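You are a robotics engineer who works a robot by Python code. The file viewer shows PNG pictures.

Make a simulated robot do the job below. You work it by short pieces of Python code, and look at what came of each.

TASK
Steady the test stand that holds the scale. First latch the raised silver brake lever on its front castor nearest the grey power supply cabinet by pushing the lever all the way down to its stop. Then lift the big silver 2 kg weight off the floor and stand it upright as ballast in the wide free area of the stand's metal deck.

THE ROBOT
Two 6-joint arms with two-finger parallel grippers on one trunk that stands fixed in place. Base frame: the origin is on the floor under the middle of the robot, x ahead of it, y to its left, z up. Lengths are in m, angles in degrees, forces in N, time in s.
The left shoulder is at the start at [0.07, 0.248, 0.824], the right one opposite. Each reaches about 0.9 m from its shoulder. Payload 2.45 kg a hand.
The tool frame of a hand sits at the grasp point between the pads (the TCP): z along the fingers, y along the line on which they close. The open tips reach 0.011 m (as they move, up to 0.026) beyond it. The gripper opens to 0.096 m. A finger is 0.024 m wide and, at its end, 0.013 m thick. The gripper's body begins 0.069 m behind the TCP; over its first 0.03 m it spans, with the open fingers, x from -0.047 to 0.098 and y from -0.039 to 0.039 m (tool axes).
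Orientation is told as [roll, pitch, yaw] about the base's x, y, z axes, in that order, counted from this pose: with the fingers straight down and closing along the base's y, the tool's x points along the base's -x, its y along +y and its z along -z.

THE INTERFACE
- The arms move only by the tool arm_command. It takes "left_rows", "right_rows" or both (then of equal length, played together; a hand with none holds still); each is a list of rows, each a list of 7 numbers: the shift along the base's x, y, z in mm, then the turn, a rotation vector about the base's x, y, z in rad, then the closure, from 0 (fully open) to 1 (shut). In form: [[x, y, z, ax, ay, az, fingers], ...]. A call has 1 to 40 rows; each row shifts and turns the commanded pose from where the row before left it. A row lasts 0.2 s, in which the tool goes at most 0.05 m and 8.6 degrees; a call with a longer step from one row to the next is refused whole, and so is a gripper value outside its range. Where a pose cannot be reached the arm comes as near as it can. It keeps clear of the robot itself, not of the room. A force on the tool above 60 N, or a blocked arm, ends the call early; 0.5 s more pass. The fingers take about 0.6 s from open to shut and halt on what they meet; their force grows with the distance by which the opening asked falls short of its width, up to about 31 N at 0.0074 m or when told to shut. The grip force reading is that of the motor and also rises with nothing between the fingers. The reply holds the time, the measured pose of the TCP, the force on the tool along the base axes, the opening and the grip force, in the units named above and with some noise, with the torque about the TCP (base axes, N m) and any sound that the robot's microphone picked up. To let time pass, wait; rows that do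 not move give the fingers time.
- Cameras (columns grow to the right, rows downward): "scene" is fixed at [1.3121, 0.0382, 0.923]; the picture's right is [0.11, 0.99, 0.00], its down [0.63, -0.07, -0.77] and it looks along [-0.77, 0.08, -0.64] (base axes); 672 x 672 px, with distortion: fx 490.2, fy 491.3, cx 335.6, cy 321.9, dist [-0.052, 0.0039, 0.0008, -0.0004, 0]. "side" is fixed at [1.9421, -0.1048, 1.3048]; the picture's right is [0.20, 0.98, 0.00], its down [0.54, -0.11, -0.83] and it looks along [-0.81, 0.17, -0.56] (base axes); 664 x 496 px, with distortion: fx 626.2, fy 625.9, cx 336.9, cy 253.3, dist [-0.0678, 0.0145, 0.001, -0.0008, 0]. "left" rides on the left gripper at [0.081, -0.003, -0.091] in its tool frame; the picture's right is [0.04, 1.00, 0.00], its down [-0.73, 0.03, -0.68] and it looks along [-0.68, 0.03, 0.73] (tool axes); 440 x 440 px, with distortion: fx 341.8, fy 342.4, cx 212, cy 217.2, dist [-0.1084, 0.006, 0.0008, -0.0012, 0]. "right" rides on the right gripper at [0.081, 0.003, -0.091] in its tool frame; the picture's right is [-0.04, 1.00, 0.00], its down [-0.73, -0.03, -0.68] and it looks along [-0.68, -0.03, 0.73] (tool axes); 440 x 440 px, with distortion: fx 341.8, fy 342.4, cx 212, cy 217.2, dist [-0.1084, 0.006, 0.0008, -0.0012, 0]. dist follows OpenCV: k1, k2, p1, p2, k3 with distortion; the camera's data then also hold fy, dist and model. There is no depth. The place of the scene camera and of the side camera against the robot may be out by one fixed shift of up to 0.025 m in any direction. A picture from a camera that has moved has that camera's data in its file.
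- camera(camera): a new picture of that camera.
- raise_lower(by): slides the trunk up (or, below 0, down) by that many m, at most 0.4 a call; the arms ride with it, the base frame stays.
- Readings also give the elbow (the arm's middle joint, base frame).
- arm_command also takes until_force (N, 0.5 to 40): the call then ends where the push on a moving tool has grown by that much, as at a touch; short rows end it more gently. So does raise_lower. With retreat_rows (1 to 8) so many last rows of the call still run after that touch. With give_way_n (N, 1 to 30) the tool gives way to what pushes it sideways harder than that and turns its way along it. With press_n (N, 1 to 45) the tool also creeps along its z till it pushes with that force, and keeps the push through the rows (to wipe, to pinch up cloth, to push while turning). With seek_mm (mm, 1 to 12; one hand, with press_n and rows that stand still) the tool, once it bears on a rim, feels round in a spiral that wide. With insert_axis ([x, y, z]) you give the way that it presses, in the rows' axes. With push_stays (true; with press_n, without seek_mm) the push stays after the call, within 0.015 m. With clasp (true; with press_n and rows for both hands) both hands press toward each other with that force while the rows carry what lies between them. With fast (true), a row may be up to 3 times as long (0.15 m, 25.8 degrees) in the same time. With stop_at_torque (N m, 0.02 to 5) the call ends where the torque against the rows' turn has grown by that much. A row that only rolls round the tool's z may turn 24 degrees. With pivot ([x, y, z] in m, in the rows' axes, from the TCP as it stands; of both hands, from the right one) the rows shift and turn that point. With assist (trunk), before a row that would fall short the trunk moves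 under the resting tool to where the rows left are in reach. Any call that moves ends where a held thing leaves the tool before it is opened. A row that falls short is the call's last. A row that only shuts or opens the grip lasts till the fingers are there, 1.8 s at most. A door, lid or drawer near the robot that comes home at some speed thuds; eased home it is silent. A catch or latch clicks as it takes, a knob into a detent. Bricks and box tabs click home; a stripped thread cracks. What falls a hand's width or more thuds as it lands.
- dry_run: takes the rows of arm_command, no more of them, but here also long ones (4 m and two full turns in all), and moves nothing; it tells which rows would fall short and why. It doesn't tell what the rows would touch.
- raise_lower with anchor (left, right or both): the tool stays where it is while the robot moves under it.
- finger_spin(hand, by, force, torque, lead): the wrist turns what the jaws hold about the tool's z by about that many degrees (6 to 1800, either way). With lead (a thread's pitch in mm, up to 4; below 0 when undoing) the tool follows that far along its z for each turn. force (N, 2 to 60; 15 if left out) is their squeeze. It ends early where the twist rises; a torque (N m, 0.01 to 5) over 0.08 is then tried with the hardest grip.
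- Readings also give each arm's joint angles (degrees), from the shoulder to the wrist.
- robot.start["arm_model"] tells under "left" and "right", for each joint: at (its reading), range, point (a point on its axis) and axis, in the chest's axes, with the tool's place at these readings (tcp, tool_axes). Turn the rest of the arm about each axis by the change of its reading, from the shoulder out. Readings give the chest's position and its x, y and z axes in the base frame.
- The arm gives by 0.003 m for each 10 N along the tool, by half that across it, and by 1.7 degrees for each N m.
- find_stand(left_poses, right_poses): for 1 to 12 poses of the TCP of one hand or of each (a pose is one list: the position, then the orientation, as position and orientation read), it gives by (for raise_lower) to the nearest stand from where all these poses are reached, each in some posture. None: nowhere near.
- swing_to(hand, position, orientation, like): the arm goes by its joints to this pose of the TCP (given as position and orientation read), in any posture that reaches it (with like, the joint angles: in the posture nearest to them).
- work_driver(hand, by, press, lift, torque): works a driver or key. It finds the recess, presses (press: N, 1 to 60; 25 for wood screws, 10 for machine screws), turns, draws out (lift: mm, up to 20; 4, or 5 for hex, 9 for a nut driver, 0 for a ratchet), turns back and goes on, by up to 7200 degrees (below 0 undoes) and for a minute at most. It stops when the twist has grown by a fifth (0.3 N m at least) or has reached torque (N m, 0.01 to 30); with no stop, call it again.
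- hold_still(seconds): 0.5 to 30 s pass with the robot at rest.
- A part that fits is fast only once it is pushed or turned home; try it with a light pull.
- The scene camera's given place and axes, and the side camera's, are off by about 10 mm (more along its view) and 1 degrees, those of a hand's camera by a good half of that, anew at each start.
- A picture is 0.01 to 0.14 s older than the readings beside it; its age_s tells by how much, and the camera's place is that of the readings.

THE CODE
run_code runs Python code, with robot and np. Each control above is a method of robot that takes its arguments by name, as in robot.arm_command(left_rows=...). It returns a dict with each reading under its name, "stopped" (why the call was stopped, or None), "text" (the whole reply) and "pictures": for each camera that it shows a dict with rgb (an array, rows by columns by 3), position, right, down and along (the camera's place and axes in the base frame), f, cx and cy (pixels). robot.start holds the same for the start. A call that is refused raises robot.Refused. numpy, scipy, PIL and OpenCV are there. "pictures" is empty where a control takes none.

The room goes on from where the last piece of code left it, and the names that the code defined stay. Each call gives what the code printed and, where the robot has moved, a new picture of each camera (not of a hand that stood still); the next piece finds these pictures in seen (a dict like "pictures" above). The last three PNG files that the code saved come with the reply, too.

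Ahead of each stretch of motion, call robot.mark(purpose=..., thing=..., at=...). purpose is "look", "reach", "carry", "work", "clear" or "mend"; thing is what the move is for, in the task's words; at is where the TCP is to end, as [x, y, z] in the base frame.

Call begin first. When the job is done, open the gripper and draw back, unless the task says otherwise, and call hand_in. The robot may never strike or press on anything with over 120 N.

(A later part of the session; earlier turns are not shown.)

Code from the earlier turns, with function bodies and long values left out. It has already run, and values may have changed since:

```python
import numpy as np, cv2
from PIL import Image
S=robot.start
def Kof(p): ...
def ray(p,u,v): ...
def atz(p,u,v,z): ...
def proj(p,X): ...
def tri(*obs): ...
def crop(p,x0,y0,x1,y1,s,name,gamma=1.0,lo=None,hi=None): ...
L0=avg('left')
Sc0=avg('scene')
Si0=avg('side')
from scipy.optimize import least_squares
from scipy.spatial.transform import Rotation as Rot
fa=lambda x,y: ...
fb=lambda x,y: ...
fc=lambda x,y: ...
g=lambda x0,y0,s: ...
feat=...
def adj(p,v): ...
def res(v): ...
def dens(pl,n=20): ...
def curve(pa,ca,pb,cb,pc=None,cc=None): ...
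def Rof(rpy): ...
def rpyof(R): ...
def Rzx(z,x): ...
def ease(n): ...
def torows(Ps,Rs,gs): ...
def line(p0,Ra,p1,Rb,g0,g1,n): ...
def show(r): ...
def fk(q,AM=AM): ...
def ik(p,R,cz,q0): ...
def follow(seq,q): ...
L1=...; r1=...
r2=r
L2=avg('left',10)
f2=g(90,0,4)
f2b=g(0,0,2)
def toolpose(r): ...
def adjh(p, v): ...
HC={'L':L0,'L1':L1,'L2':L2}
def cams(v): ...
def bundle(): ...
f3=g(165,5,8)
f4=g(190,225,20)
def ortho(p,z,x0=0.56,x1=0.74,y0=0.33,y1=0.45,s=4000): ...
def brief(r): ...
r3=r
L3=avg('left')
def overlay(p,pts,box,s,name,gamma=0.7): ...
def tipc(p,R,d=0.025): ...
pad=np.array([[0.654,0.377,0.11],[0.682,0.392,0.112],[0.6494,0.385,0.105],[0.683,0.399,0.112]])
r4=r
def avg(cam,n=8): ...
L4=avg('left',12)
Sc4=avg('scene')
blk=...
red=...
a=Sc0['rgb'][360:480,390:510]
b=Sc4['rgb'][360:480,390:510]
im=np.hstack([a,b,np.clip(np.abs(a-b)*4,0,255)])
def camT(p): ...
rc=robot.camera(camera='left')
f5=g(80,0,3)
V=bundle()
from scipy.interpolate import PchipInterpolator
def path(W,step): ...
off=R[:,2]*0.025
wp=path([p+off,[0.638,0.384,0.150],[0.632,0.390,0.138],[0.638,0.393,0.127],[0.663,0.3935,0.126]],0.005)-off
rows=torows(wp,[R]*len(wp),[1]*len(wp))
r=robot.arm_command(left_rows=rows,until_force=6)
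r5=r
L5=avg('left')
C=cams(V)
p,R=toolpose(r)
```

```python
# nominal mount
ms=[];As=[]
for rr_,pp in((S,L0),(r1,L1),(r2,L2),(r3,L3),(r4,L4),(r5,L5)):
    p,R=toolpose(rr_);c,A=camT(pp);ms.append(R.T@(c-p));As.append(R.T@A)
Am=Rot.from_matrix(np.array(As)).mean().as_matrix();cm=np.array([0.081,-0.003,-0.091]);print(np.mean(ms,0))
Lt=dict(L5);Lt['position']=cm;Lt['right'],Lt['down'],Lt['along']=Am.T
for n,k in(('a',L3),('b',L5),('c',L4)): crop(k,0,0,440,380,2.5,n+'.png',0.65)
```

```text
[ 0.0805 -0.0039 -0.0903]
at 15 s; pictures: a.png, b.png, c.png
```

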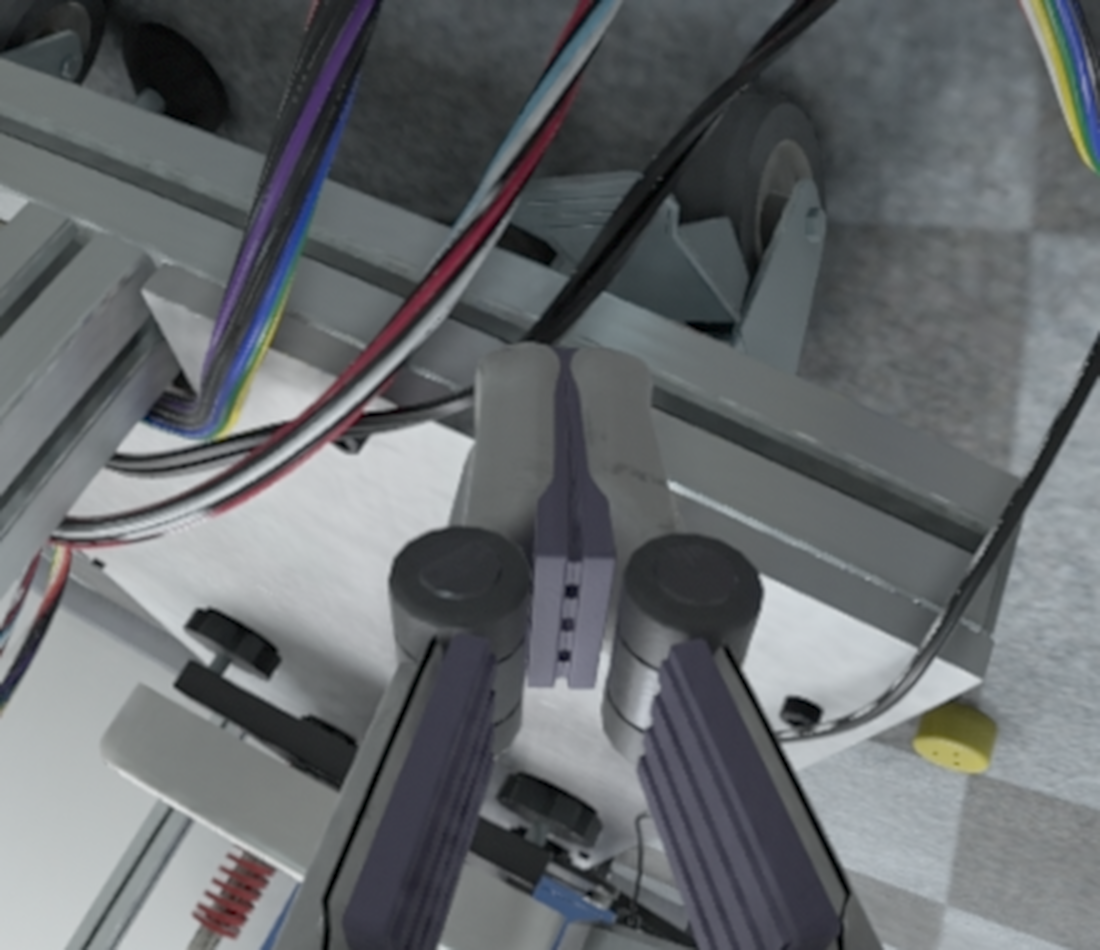

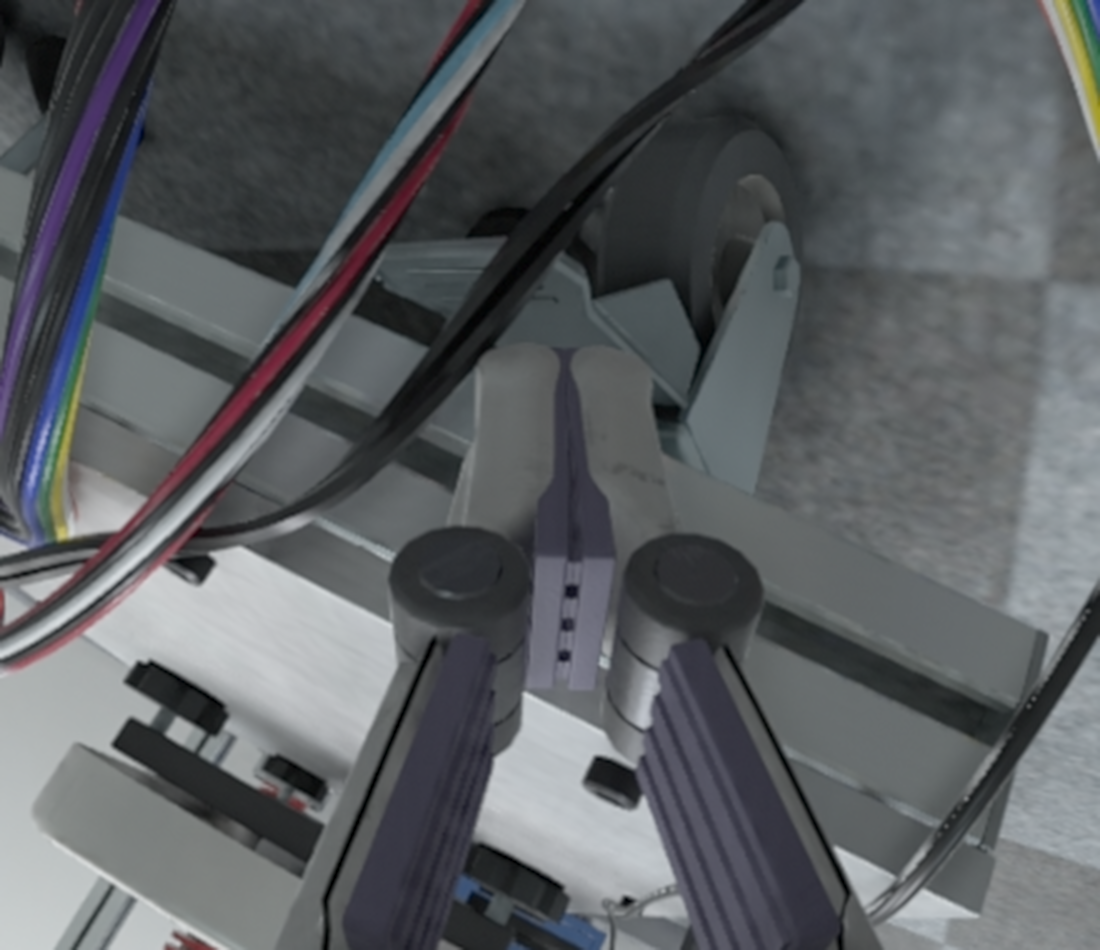

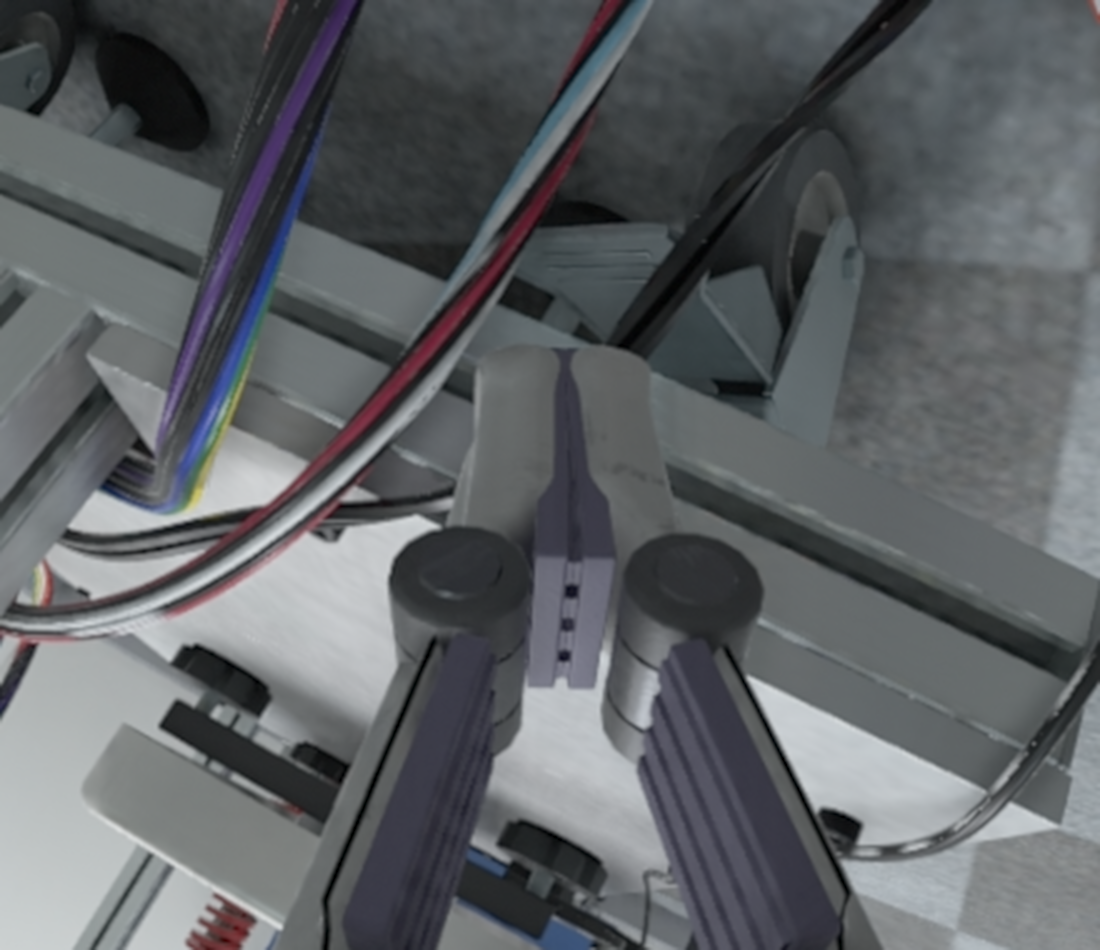

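```python
f6=g(0,0,2.5)
feat['corner'][0].update(L3=f6(983,680),L4=f6(1062,828),L5=f6(981,916))
feat['cornerb'][0].update(L3=f6(1023,479),L5=f6(1047,634))
feat['s1'][0].update(L3=f6(800,719),L4=f6(836,836))
feat['s2'][0].update(L5=f6(610,794))
feat['s3'][0].update(L5=f6(184,574))
feat['flange'][0].update(L3=f6(730,217),L4=f6(763,266),L5=f6(670,279))
feat['neck'][0].update(L3=f6(676,234),L4=f6(704,292),L5=f6(590,312))
feat['abolt']=({'L2':f3(948,398),'L3':f6(813,216),'L4':f6(852,256),'L5':f6(783,264)},None)
feat['tile']=({'L':fa(697,131),'L2':f2b(724,124),'L3':f6(1031,230),'L4':f6(1090,270),'L5':f6(1050,280)},(0,0.001))
feat['root']=({'L2':f3(712,660),'L3':f6(738,322),'L4':f6(772,381),'L5':f6(686,405)},None)
keys=['L','L1','L2','L3','L4','L5']
def cams2(v):
    C={k:adj(adjh(HC[k],v[:6]),v[18+6*i:24+6*i]) for i,k in enumerate(keys)};C['Sc']=adj(Sc0,v[6:12]);C['Si']=adj(Si0,v[12:18]);return C
names=list(feat);N=18+6*len(keys);Cz=cams2(np.zeros(N))
X0=np.array([tri(*[(Cz[c],*uv) for c,uv in feat[n][0].items()])[0] for n in names])
def res(v):
    C=cams2(v);X=v[N:].reshape(-1,3);r=[]
    for n,x in zip(names,X):
        for c,uv in feat[n][0].items(): r+=list((proj(C[c],x)[0]-uv)/0.7)
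        if feat[n][1]: r.append((x[2]-feat[n][1][0])/feat[n][1][1])
    r+=list(v[0:3]/0.003)+list(v[3:6]/0.007)
    for i in(6,12): r+=list(v[i:i+3]/0.015)+list(v[i+3:i+6]/0.012)
    for i in range(18,N,6): r+=list(v[i:i+3]/0.0006)+list(v[i+3:i+6]/0.0015)
    T=adjh(Lt,v[:6]);e=proj(T,[0.011,0,0.025])[0]-f6(565,349);r+=[e[0]/0.7,e[1]/3]
    return np.array(r)
s=least_squares(res,np.r_[np.zeros(N),X0.ravel()],loss='soft_l1')
print(s.cost,s.x[:N].reshape(-1,6));XF=dict(zip(names,s.x[N:].reshape(-1,3)));[print(n,x) for n,x in XF.items()]
V=s.x[:18];C=cams2(s.x)
def curve2(pa,ca,others):
    out=[]
    for uv in ca:
        o,d=ray(pa,*uv);X=o+np.linspace(0.08,0.35,900)[:,None]*d;e=0
        for pb,cb in others:
            B=dens(cb,40);e=e+(np.min(np.linalg.norm(proj(pb,X)[:,None]-B[None],axis=2),1))**2
        i=e.argmin();out.append(X[i]);print('  ',X[i],round(e[i]**.5,1))
    return np.array(out)
print('black');blk=curve2(C['L5'],[f6(*a) for a in[(230,535),(310,503),(380,440),(440,370),(500,290),(560,212),(640,122),(720,50)]],[(C['L'],[fa(*a) for a in[(710,720),(660,645),(620,580),(580,500),(555,420),(540,320),(510,270),(470,238)]]),(C['Sc'],[fb(*a) for a in[(780,305),(740,292),(700,276),(668,266),(635,285),(600,330),(560,375),(500,397)]]),(C['L2'],[f2(*a) for a in[(0,485),(150,442),(250,415),(330,372),(400,295),(470,205),(540,115),(650,0)]])])
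print('red');red=curve2(C['L5'],[f6(*a) for a in[(100,585),(180,505),(260,400),(340,275),(410,160),(490,10)]],[(C['L'],[fa(*a) for a in[(720,780),(670,700),(620,620),(580,540),(555,470),(535,400),(510,362)]]),(C['Sc'],[fb(*a) for a in[(760,283),(700,285),(660,305),(630,345),(600,410),(560,475),(500,550)]]),(C['L3'],[f6(*a) for a in[(100,530),(200,500),(290,445),(380,365),(440,280),(500,185),(560,85),(600,0)]])])
print('tipA',tri((C['L2'],*f3(400,222)),(C['L'],*f4(225,480)),(C['L4'],*f5(555,269)),(C['L3'],*f5(527,205))))
# finger outline in the tool frame
T=adjh(Lt,V[:6])
for n,uv,x in [('tip back',(475,375),0.009),('back mid',(472,450),0.009),('back low',(452,520),0.009),('knuckle c',(461,568),0.014),('knuckle out',(390,575),0.014),('link',(325,900),0.01)]:
    o,d=ray(T,*f6(*uv));print(n,o+d*(x-o[0])/d[0])
```

```text
23.59581417246283 [[-0.0049  0.0018  0.0054 -0.0007  0.0005 -0.0023]
 [ 0.0124  0.0036  0.0061 -0.0021  0.0035  0.0021]
 [ 0.0001 -0.0044  0.0054  0.0015 -0.0021  0.0022]
 [ 0.0002 -0.      0.0002  0.0001 -0.0007 -0.0002]
 [-0.     -0.      0.     -0.      0.     -0.    ]
 [-0.0003 -0.0005 -0.0002 -0.0007  0.0003  0.    ]
 [-0.0004 -0.0005 -0.0008 -0.0012  0.0002  0.0006]
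 [ 0.0001  0.0003  0.0001  0.0003 -0.0001 -0.0001]
 [ 0.0003  0.0012  0.0003  0.0006 -0.0005 -0.0004]]
wtop [0.3445 0.364  0.1005]
s1 [0.5694 0.4618 0.171 ]
s2 [0.6073 0.4248 0.1711]
corner [0.5507 0.4081 0.166 ]
plug [0.8869 0.236  0.022 ]
bend1 [0.6752 0.2688 0.0099]
bolt [0.9288 0.0746 0.0096]
s3 [0.6936 0.4256 0.1716]
cornerb [0.5522 0.4083 0.1174]
flange [0.638  0.4072 0.0813]
neck [0.6452 0.3948 0.1057]
notch [0.7495 0.4079 0.1664]
abolt [0.6201 0.4312 0.0422]
tile [0.5557 0.4391 0.0003]
root [0.6259 0.4293 0.0914]
black
   [0.6818 0.4083 0.1651] 3.0
   [0.6701 0.4011 0.1563] 4.8
   [0.6622 0.3913 0.1456] 6.1
   [0.6581 0.3854 0.1338] 5.5
   [0.6556 0.3812 0.1192] 5.1
   [0.6531 0.377  0.1043] 4.4
   [0.6489 0.3729 0.084 ] 4.1
   [0.6429 0.3685 0.0658] 12.1
red
   [0.6955 0.4078 0.1826] 0.9
   [0.6864 0.3978 0.1671] 1.0
   [0.6805 0.3882 0.1495] 0.8
   [0.6787 0.3815 0.1279] 0.8
   [0.6781 0.3756 0.1069] 0.9
   [0.6805 0.3687 0.0757] 1.0
tipA (array([0.6556, 0.3795, 0.1088]), [0.0006, 0.0014, 0.0002, 0.0006])
tip back [ 0.009  -0.0132  0.02  ]
back mid [ 0.009  -0.0126  0.0016]
back low [ 0.009  -0.0143 -0.0123]
knuckle c [ 0.014  -0.0123 -0.0254]
knuckle out [ 0.014  -0.0195 -0.0267]
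link [ 0.01   -0.0211 -0.0591]
at 15 s; pictures: none, as the robot has not moved
```

```python
Sc5=adj(avg('scene',12),V[6:12]);Si5=adj(avg('side',12),V[12:18])
overlay(Sc5,[(blk,(0,255,0)),(red,(0,255,255))],(435,380,505,440),14,'a.png',0.8)
overlay(Si5,[(blk,(0,255,0)),(red,(0,255,255))],(395,312,445,362),18,'b.png',0.8)
```

```text
at 15 s; pictures: a.png, b.png
```

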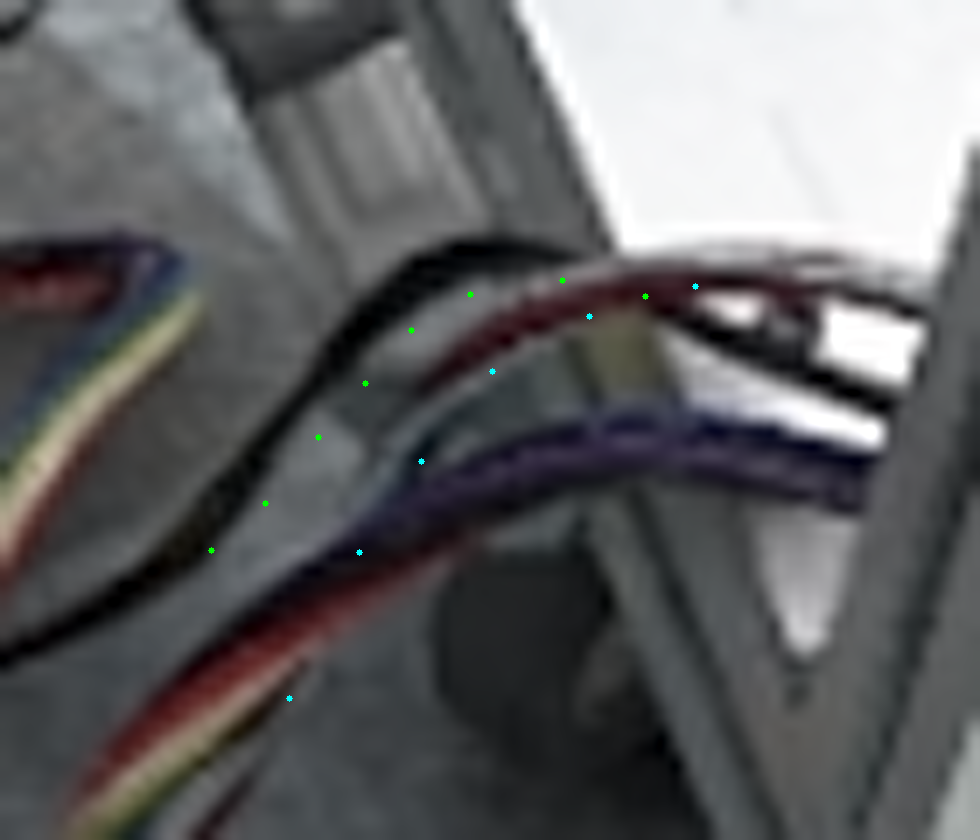

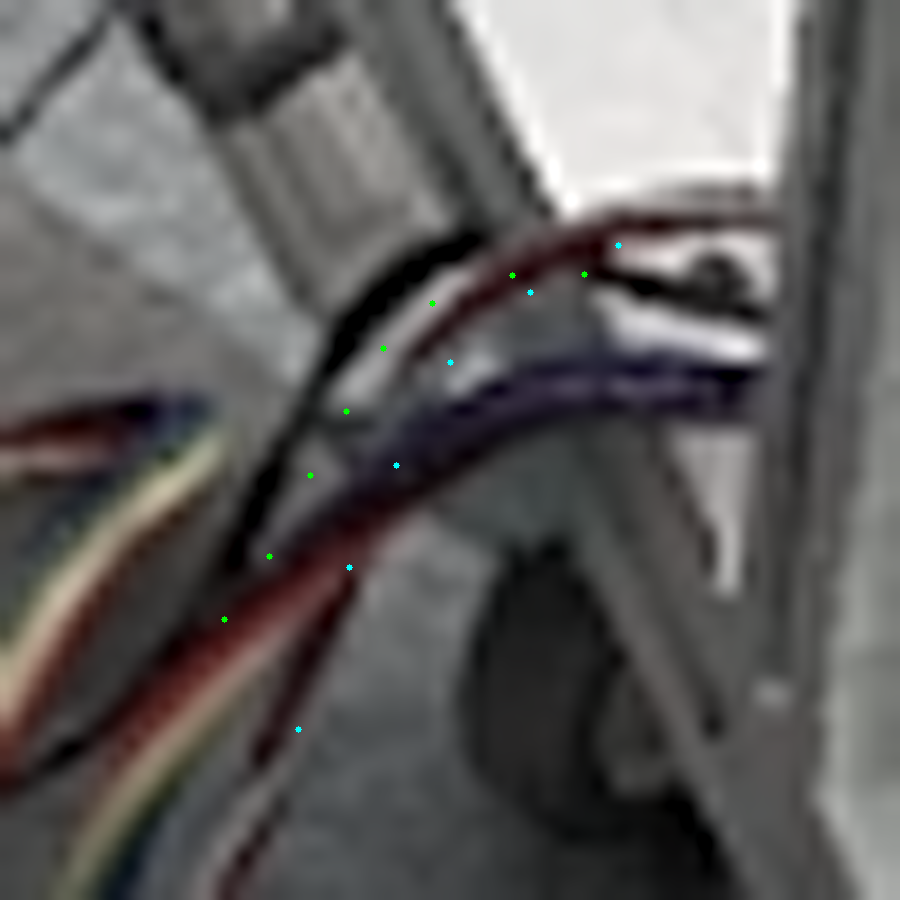

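```python
print(Sc5['position'],C['Sc']['position'],Sc5['along'],C['Sc']['along'])
print(Si5['position'],C['Si']['position'],Si5['along'],C['Si']['along'])
for n in feat:
    print(n,{c:(proj(C[c],XF[n])[0]-uv).round(1).tolist() for c,uv in feat[n][0].items()})
a=Sc0['rgb'][350:450,420:520];b=Sc5['rgb'][350:450,420:520]
im=np.hstack([a,b,np.clip(np.abs(a-b)*4,0,255)])
Image.fromarray(cv2.resize(im.astype(np.uint8),None,fx=5,fy=5,interpolation=cv2.INTER_CUBIC)).save('c.png')
```

```text
[1.3245 0.0418 0.9291] [1.3245 0.0418 0.9291] [-0.7702  0.0787 -0.6329] [-0.7702  0.0787 -0.6329]
[ 1.9422 -0.1092  1.3102] [ 1.9422 -0.1092  1.3102] [-0.8135  0.1675 -0.557 ] [-0.8135  0.1675 -0.557 ]
wtop {'L': [0.0, 0.0], 'Sc': [-0.2, -0.3], 'Si': [0.2, 0.3]}
s1 {'L': [-0.4, 1.1], 'Sc': [0.3, -0.2], 'Si': [-0.0, -0.1], 'L2': [0.3, 1.5], 'L3': [-0.3, -0.3], 'L4': [0.3, -0.3]}
s2 {'L': [-0.0, 0.7], 'Sc': [0.6, -0.2], 'Si': [0.1, 0.1], 'L2': [-0.1, -0.2], 'L5': [0.2, 0.0]}
corner {'L': [0.2, 0.6], 'Sc': [-0.2, 0.0], 'Si': [-0.0, -0.6], 'L2': [0.1, 0.4], 'L3': [0.2, -0.5], 'L4': [-0.0, -0.2], 'L5': [-0.1, 0.2]}
plug {'L': [0.0, -0.1], 'Sc': [-0.1, 0.4], 'Si': [0.1, -0.8]}
bend1 {'L': [0.3, 0.1], 'Sc': [-0.2, -0.2], 'Si': [-0.1, 0.3]}
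bolt {'L': [-0.1, 0.0], 'Sc': [0.2, -0.2], 'Si': [-0.2, 0.4]}
s3 {'L': [0.4, 0.1], 'L2': [-0.0, -0.5], 'L5': [0.0, 0.2]}
cornerb {'L': [-0.0, -0.3], 'L2': [-0.3, -0.3], 'Sc': [-0.3, 1.2], 'L3': [1.9, 1.0], 'L5': [-0.5, -0.2]}
flange {'L2': [-0.2, 0.1], 'L3': [-0.3, -0.1], 'L4': [0.2, -0.0], 'L5': [0.2, 0.0]}
neck {'L2': [0.6, -0.1], 'L3': [-0.5, 0.1], 'L': [-0.8, -0.6], 'L4': [-0.2, 0.4], 'L5': [0.1, -0.2]}
notch {'L2': [-0.1, 0.0], 'L3': [0.3, 0.1], 'L4': [-0.1, -0.1]}
abolt {'L2': [-0.1, 0.3], 'L3': [-0.1, -0.5], 'L4': [0.0, -0.2], 'L5': [0.1, 0.4]}
tile {'L': [0.1, -0.8], 'L2': [-0.3, -0.6], 'L3': [0.2, 0.3], 'L4': [0.2, 0.4], 'L5': [-0.4, -0.3]}
root {'L2': [0.9, -0.3], 'L3': [0.1, -0.3], 'L4': [-0.4, 0.5], 'L5': [-0.2, 0.0]}
at 15 s; pictures: c.png
```

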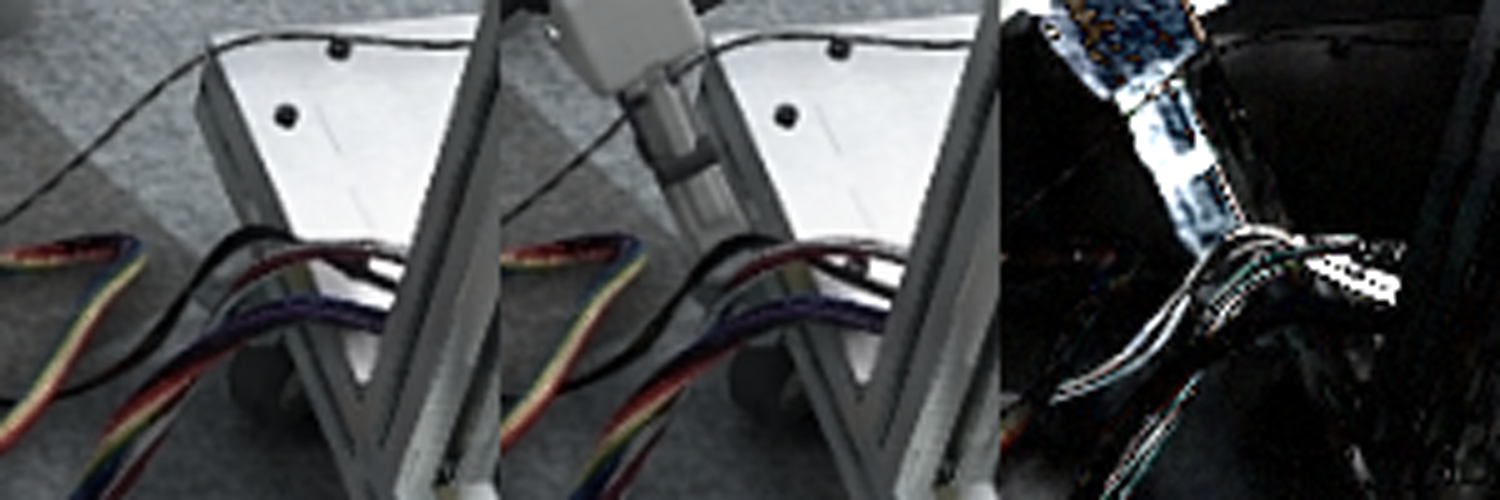

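```python
ga=g(435,380,14);gb=g(395,312,18)
print('black');blk=curve2(C['L5'],[f6(*a) for a in[(230,535),(310,503),(380,440),(440,370),(500,290),(560,212),(640,122),(720,50)]],[(Sc5,[ga(*a) for a in[(890,405),(780,370),(680,320),(590,265),(500,250),(430,272),(350,335),(290,415),(235,490),(170,560),(80,615),(0,650)]]),(Si5,[gb(*a) for a in[(760,320),(650,288),(560,255),(480,243),(410,272),(345,335),(290,440),(245,545),(190,620)]])])
print('red');red=curve2(C['L5'],[f6(*a) for a in[(100,585),(180,505),(260,400),(340,275),(410,160),(490,10)]],[(Sc5,[ga(*a) for a in[(900,295),(780,272),(680,280),(580,300),(500,342),(420,405),(365,490),(300,610),(240,780)]]),(Si5,[gb(*a) for a in[(760,210),(640,222),(550,255),(470,310),(400,400),(360,490),(325,610),(270,760)]])])
def dens3(P,n=8): return np.vstack([np.linspace(P[i],P[i+1],n,endpoint=False) for i in range(len(P)-1)])
B3,R3=dens3(blk),dens3(red)
def boxd(Q,lo,hi):
    c=(np.array(lo)+hi)/2;h=(np.array(hi)-lo)/2;d=np.abs(Q-c)-h
    return np.linalg.norm(np.maximum(d,0),axis=1)+np.minimum(d.max(1),0)
def fdist(P,t,R):
    # t: middle of the pad's tip edge of the far finger (tool -y side)
    Q=(P-t)@R
    return min(boxd(Q,[-0.009,-0.010,-0.045],[0.009,-0.003,-0.003]).min()-0.003,boxd(Q,[-0.014,-0.020,-0.09],[0.014,-0.004,-0.042]).min())
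for ly in(22,30,40):
  for lx in(-10,0,10):
    for ro in(0,15,30):
        z_=np.array([np.tan(np.radians(lx)),np.tan(np.radians(ly)),-1]);R_=Rzx(z_,[0,-1,0])@Rot.from_euler('z',ro,degrees=True).as_matrix()
        cs=np.array([R_@[a,b,0] for a in(-.012,.012) for b in(0,-0.011)])
        ty=0.4055-cs[:,1].max();tz=0.110-cs[:,2].min()
        xs=np.arange(0.65,0.675,0.0005)
        sc=[min(fdist(B3,np.array([x,ty,tz]),R_)-0.0035,fdist(R3,np.array([x,ty,tz]),R_)-0.004) for x in xs]
        i=np.argmax(sc);t=np.array([xs[i],ty,tz]);print(ly,lx,ro,t,'clear',round(sc[i]*1000,1),'low edge',(t+cs[2]).round(3),(t+cs[3]).round(3))
```

```text
black
   [0.676  0.3967 0.1679] 0.1
   [0.6661 0.3921 0.1592] 0.2
   [0.6598 0.3854 0.1483] 0.2
   [0.6562 0.3805 0.1366] 0.1
   [0.6537 0.3762 0.123 ] 0.2
   [0.6514 0.3726 0.1084] 0.2
   [0.6476 0.3691 0.0885] 0.3
   [0.642  0.3657 0.0699] 0.1
red
   [0.6941 0.4055 0.1828] 0.2
   [0.6848 0.395  0.1678] 0.1
   [0.6792 0.386  0.1504] 0.1
   [0.6767 0.3782 0.1301] 0.4
   [0.6767 0.3734 0.1089] 0.5
   [0.6792 0.3669 0.0781] 0.2
22 -10 0 [0.675  0.3944 0.1163] clear -3.1 low edge [0.674 0.383 0.112] [0.685 0.383 0.11 ]
22 -10 15 [0.657  0.3947 0.1166] clear -3.1 low edge [0.653 0.384 0.113] [0.663 0.381 0.11 ]
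22 -10 30 [0.657  0.3958 0.1164] clear -4.1 low edge [0.65  0.386 0.114] [0.659 0.381 0.11 ]
22 0 0 [0.662  0.3944 0.1145] clear -4.4 low edge [0.662 0.383 0.11 ] [0.673 0.383 0.11 ]
22 0 15 [0.6625 0.3948 0.1154] clear -2.1 low edge [0.659 0.384 0.111] [0.67  0.381 0.11 ]
22 0 30 [0.6615 0.3959 0.116 ] clear -2.7 low edge [0.655 0.386 0.112] [0.665 0.381 0.11 ]
22 10 0 [0.668  0.3944 0.1144] clear -5.5 low edge [0.669 0.383 0.11 ] [0.68  0.383 0.112]
22 10 15 [0.6675 0.3947 0.1148] clear -3.5 low edge [0.665 0.384 0.11 ] [0.676 0.381 0.111]
22 10 30 [0.667  0.3958 0.1152] clear -2.4 low edge [0.662 0.386 0.11 ] [0.671 0.381 0.11 ]
30 -10 0 [0.6575 0.3951 0.1178] clear -1.6 low edge [0.656 0.385 0.112] [0.667 0.385 0.11 ]
30 -10 15 [0.6565 0.3954 0.1183] clear -2.4 low edge [0.652 0.385 0.113] [0.663 0.383 0.11 ]
30 -10 30 [0.6575 0.3965 0.1183] clear -3.9 low edge [0.651 0.387 0.114] [0.66  0.383 0.11 ]
30 0 0 [0.662  0.3951 0.116 ] clear -2.5 low edge [0.662 0.385 0.11 ] [0.673 0.385 0.11 ]
30 0 15 [0.661  0.3955 0.1172] clear -1.3 low edge [0.658 0.385 0.111] [0.669 0.383 0.11 ]
30 0 30 [0.661  0.3965 0.1179] clear -2.6 low edge [0.655 0.388 0.113] [0.665 0.383 0.11 ]
30 10 0 [0.666  0.3951 0.1158] clear -4.3 low edge [0.667 0.385 0.11 ] [0.678 0.385 0.112]
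30 10 15 [0.666  0.3954 0.1162] clear -2.2 low edge [0.664 0.385 0.11 ] [0.675 0.383 0.11 ]
30 10 30 [0.6645 0.3965 0.1171] clear -1.6 low edge [0.659 0.387 0.111] [0.669 0.383 0.11 ]
40 -10 0 [0.6575 0.3962 0.1194] clear -0.7 low edge [0.656 0.387 0.112] [0.667 0.387 0.11 ]
40 -10 15 [0.657  0.3966 0.1204] clear -2.2 low edge [0.653 0.388 0.114] [0.663 0.385 0.11 ]
40 -10 30 [0.658  0.3975 0.1206] clear -3.9 low edge [0.651 0.389 0.115] [0.66  0.385 0.11 ]
40 0 0 [0.661  0.3963 0.1177] clear -1.7 low edge [0.661 0.387 0.11 ] [0.672 0.387 0.11 ]
40 0 15 [0.66   0.3966 0.1193] clear -0.6 low edge [0.657 0.388 0.112] [0.668 0.386 0.11 ]
40 0 30 [0.6605 0.3975 0.1202] clear -2.8 low edge [0.654 0.39  0.114] [0.664 0.385 0.11 ]
40 10 0 [0.6645 0.3962 0.1175] clear -3.3 low edge [0.666 0.387 0.11 ] [0.677 0.387 0.112]
40 10 15 [0.6645 0.3966 0.1178] clear -1.3 low edge [0.663 0.388 0.11 ] [0.674 0.385 0.11 ]
40 10 30 [0.6635 0.3975 0.1194] clear -1.5 low edge [0.659 0.389 0.112] [0.669 0.385 0.11 ]
at 15 s; pictures: none, as the robot has not moved
```

```python
p,R=toolpose(r5);off=R[:,2]*0.025
wp=path([p+off,[0.646,0.3955,0.1215],[0.658,0.396,0.1195]],0.002)-off
rows=torows(wp,[R]*len(wp),[1]*len(wp));print(len(rows))
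robot.mark(purpose='reach',thing='brake lever',at=[float(a) for a in wp[-1]])
r=robot.arm_command(left_rows=rows,until_force=11);brief(r);r6=r
L6=adjh(avg('left'),V[:6])
p,R=toolpose(r);print('tip',p+R[:,2]*0.025)
lev=np.array([XF['flange'],XF['neck'],XF['root'],XF['abolt'],[0.6556,0.3795,0.1088]])
overlay(L6,[(lev,(255,255,0))],(80,0,400,300),3,'a.png')
crop(avg('scene'),410,350,520,460,8,'b.png',0.8)
```

```text
11
{'stopped': None, 'clock': 17.9, 'left_position': [0.6486, 0.3837, 0.1391], 'left_orientation': [-27.7, -21.3, 100.9], 'left_ft_force': [-1.1, 0.1, 0.0], 'left_wrist_torque': [-0.02, 0.0, -0.02], 'left_finger_gap': 0.0, 'left_grip_force': 25.0, 'left_joint angles': [95.8, 6.6, 0.0, 78.6, 63.6, 24.0, 22.0], 'chest position': [0.0024, -0.0007, 0.5918]}
[]
tip [0.6585 0.3938 0.1185]
at 18 s; pictures: scene, left, side, a.png, b.png
```

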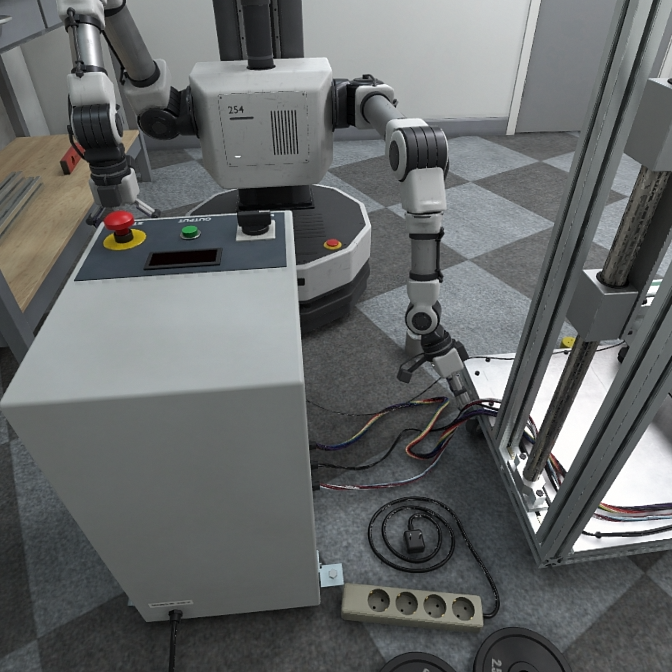

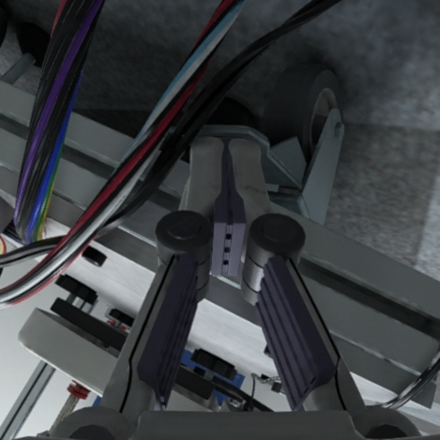

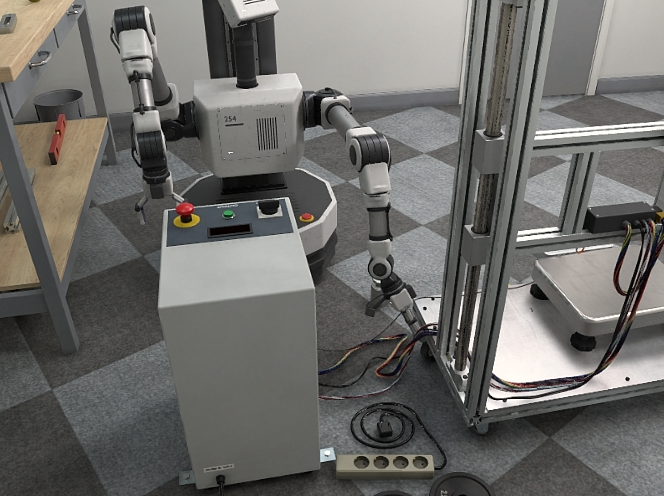

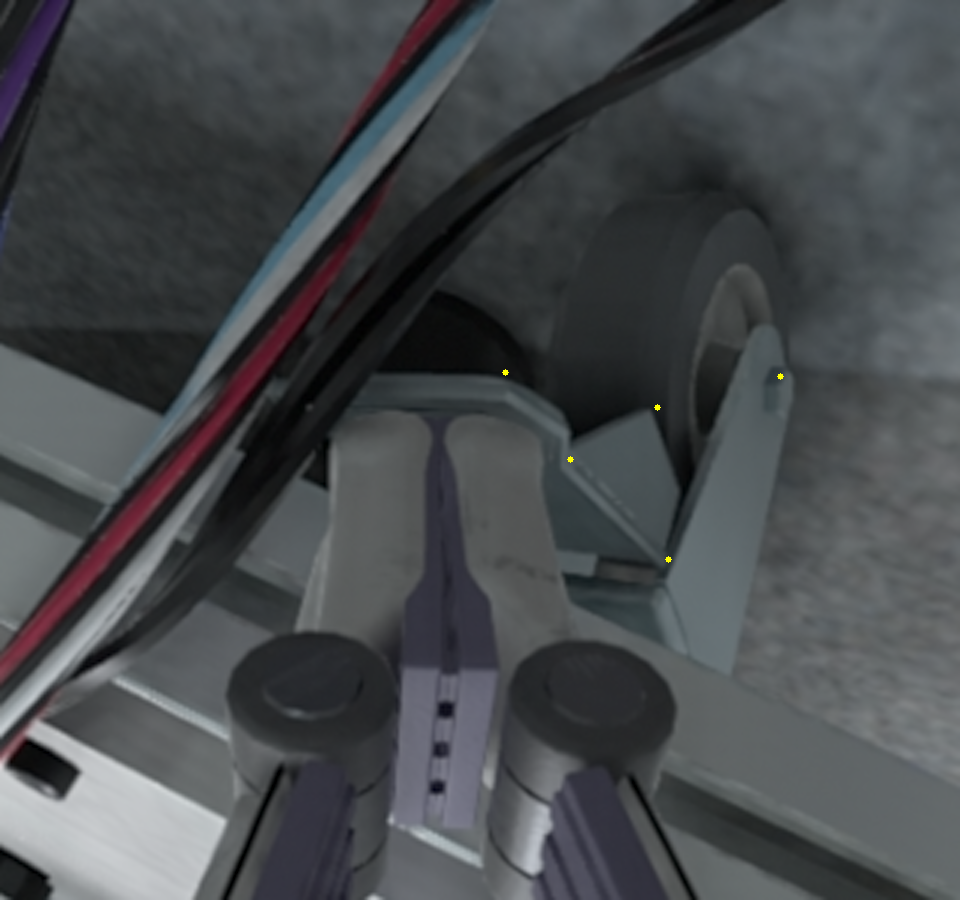

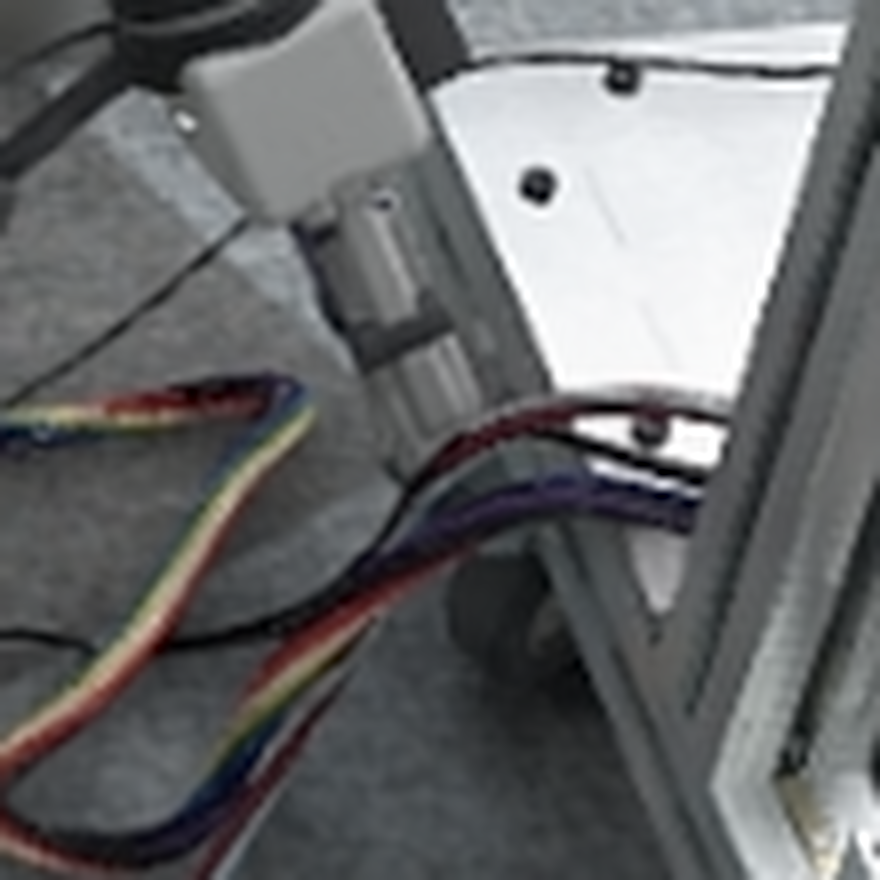

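```python
rows=[[1.5,0.5,-2,0,0,0,1],[1.5,0.5,-2,0,0,0,1]]+[[0.1,0,-3,0,0,0,1]]*15
p,R=toolpose(r6)
robot.mark(purpose='work',thing='brake lever',at=[float(a) for a in p+np.sum(rows,0)[:3]/1000])
r=robot.arm_command(left_rows=rows,until_force=30);brief(r);r7=r
L7=adjh(avg('left'),V[:6])
p,R=toolpose(r);print('tip',p+R[:,2]*0.025)
overlay(L7,[(lev,(255,255,0))],(80,0,400,300),3,'a.png')
crop(avg('scene'),410,350,520,460,8,'b.png',0.8)
```

```text
{'stopped': "stopped in row 14 (left hand): the force on the tool changed by as much as was asked; the commanded pose now lies on the row's line, as far along as the tool got", 'clock': 21.2, 'left_position': [0.6519, 0.3874, 0.1169], 'left_orientation': [-27.8, -21.3, 100.9], 'left_ft_force': [-3.7, 0.6, 8.1], 'left_wrist_torque': [0.0, 0.04, -0.03], 'left_finger_gap': 0.0, 'left_grip_force': 24.8, 'left_joint angles': [92.1, 6.5, 0.0, 74.1, 65.2, 23.4, 20.5], 'chest position': [0.002, -0.001, 0.5915]}
['heard: click', "stopped in row 14 (left hand): the force on the tool changed by as much as was asked; the commanded pose now lies on the row's line, as far along as the tool got"]
tip [0.6618 0.3975 0.0963]
at 21 s; pictures: scene, left, side, a.png, b.png
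```

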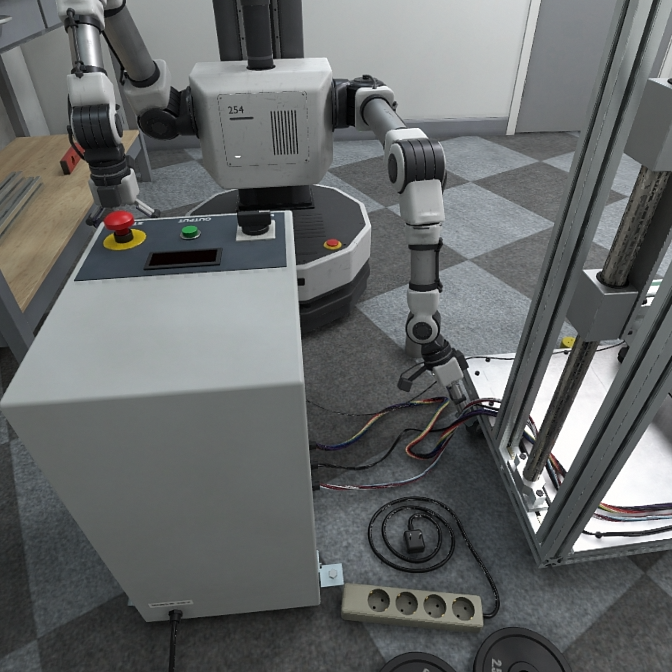

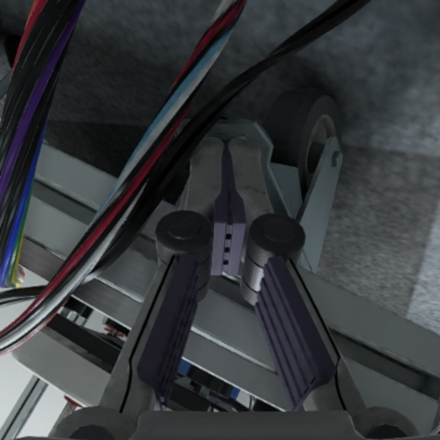

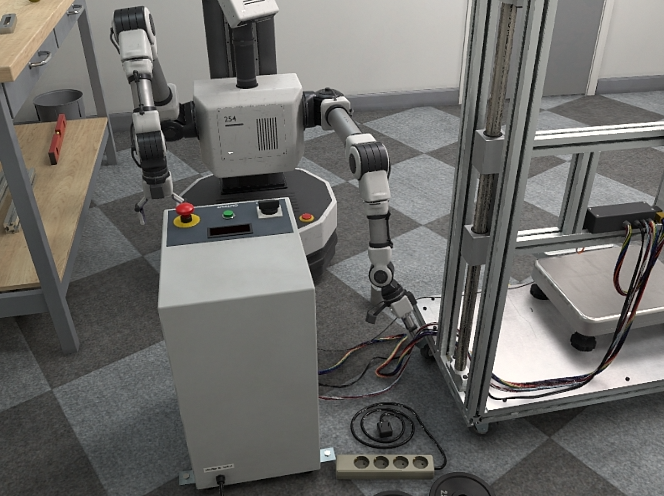

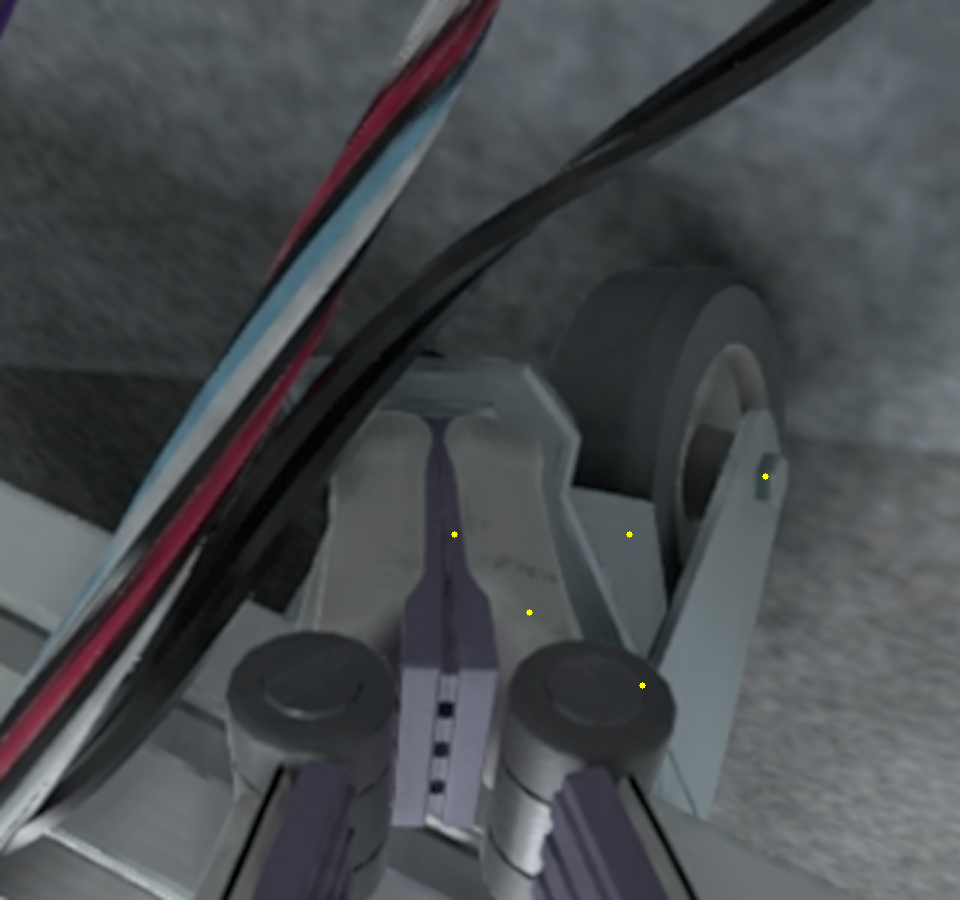

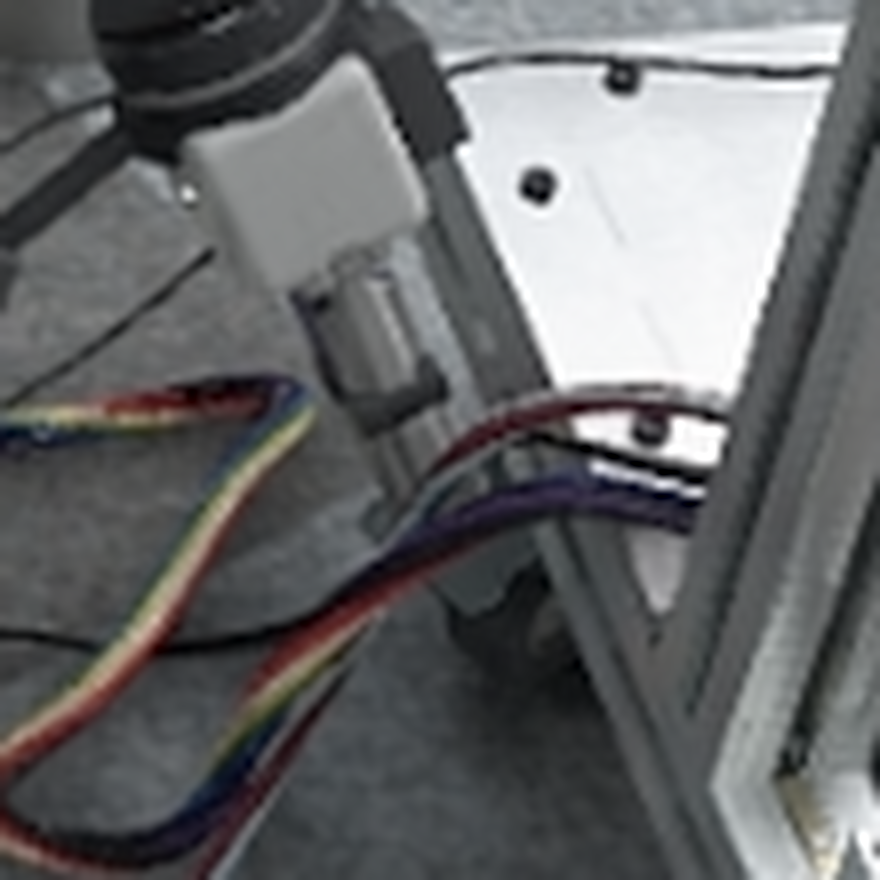

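```python
rows=[[0,0,-3,0,0,0,1]]*3+[[0,0,0,0,0,0,1]]*2
r=robot.arm_command(left_rows=rows);brief(r);r8=r
L8=adjh(avg('left'),V[:6])
p,R=toolpose(r);print('tip',p+R[:,2]*0.025)
overlay(L8,[(lev,(255,255,0))],(80,0,400,300),3,'a.png')
Sc8=avg('scene');crop(Sc8,410,350,520,460,8,'b.png',0.8)
```

```text
{'stopped': None, 'clock': 22.3, 'left_position': [0.6518, 0.3871, 0.1171], 'left_orientation': [-28.3, -21.3, 100.9], 'left_ft_force': [-7.5, -0.7, 28.2], 'left_wrist_torque': [-0.04, 0.01, 0.0], 'left_finger_gap': 0.0, 'left_grip_force': 24.6, 'left_joint angles': [91.5, 6.4, 0.0, 73.5, 64.6, 23.3, 21.1], 'chest position': [0.0007, -0.0002, 0.5925]}
[]
tip [0.6619 0.3972 0.0966]
at 22 s; pictures: scene, side, a.png, b.png
```

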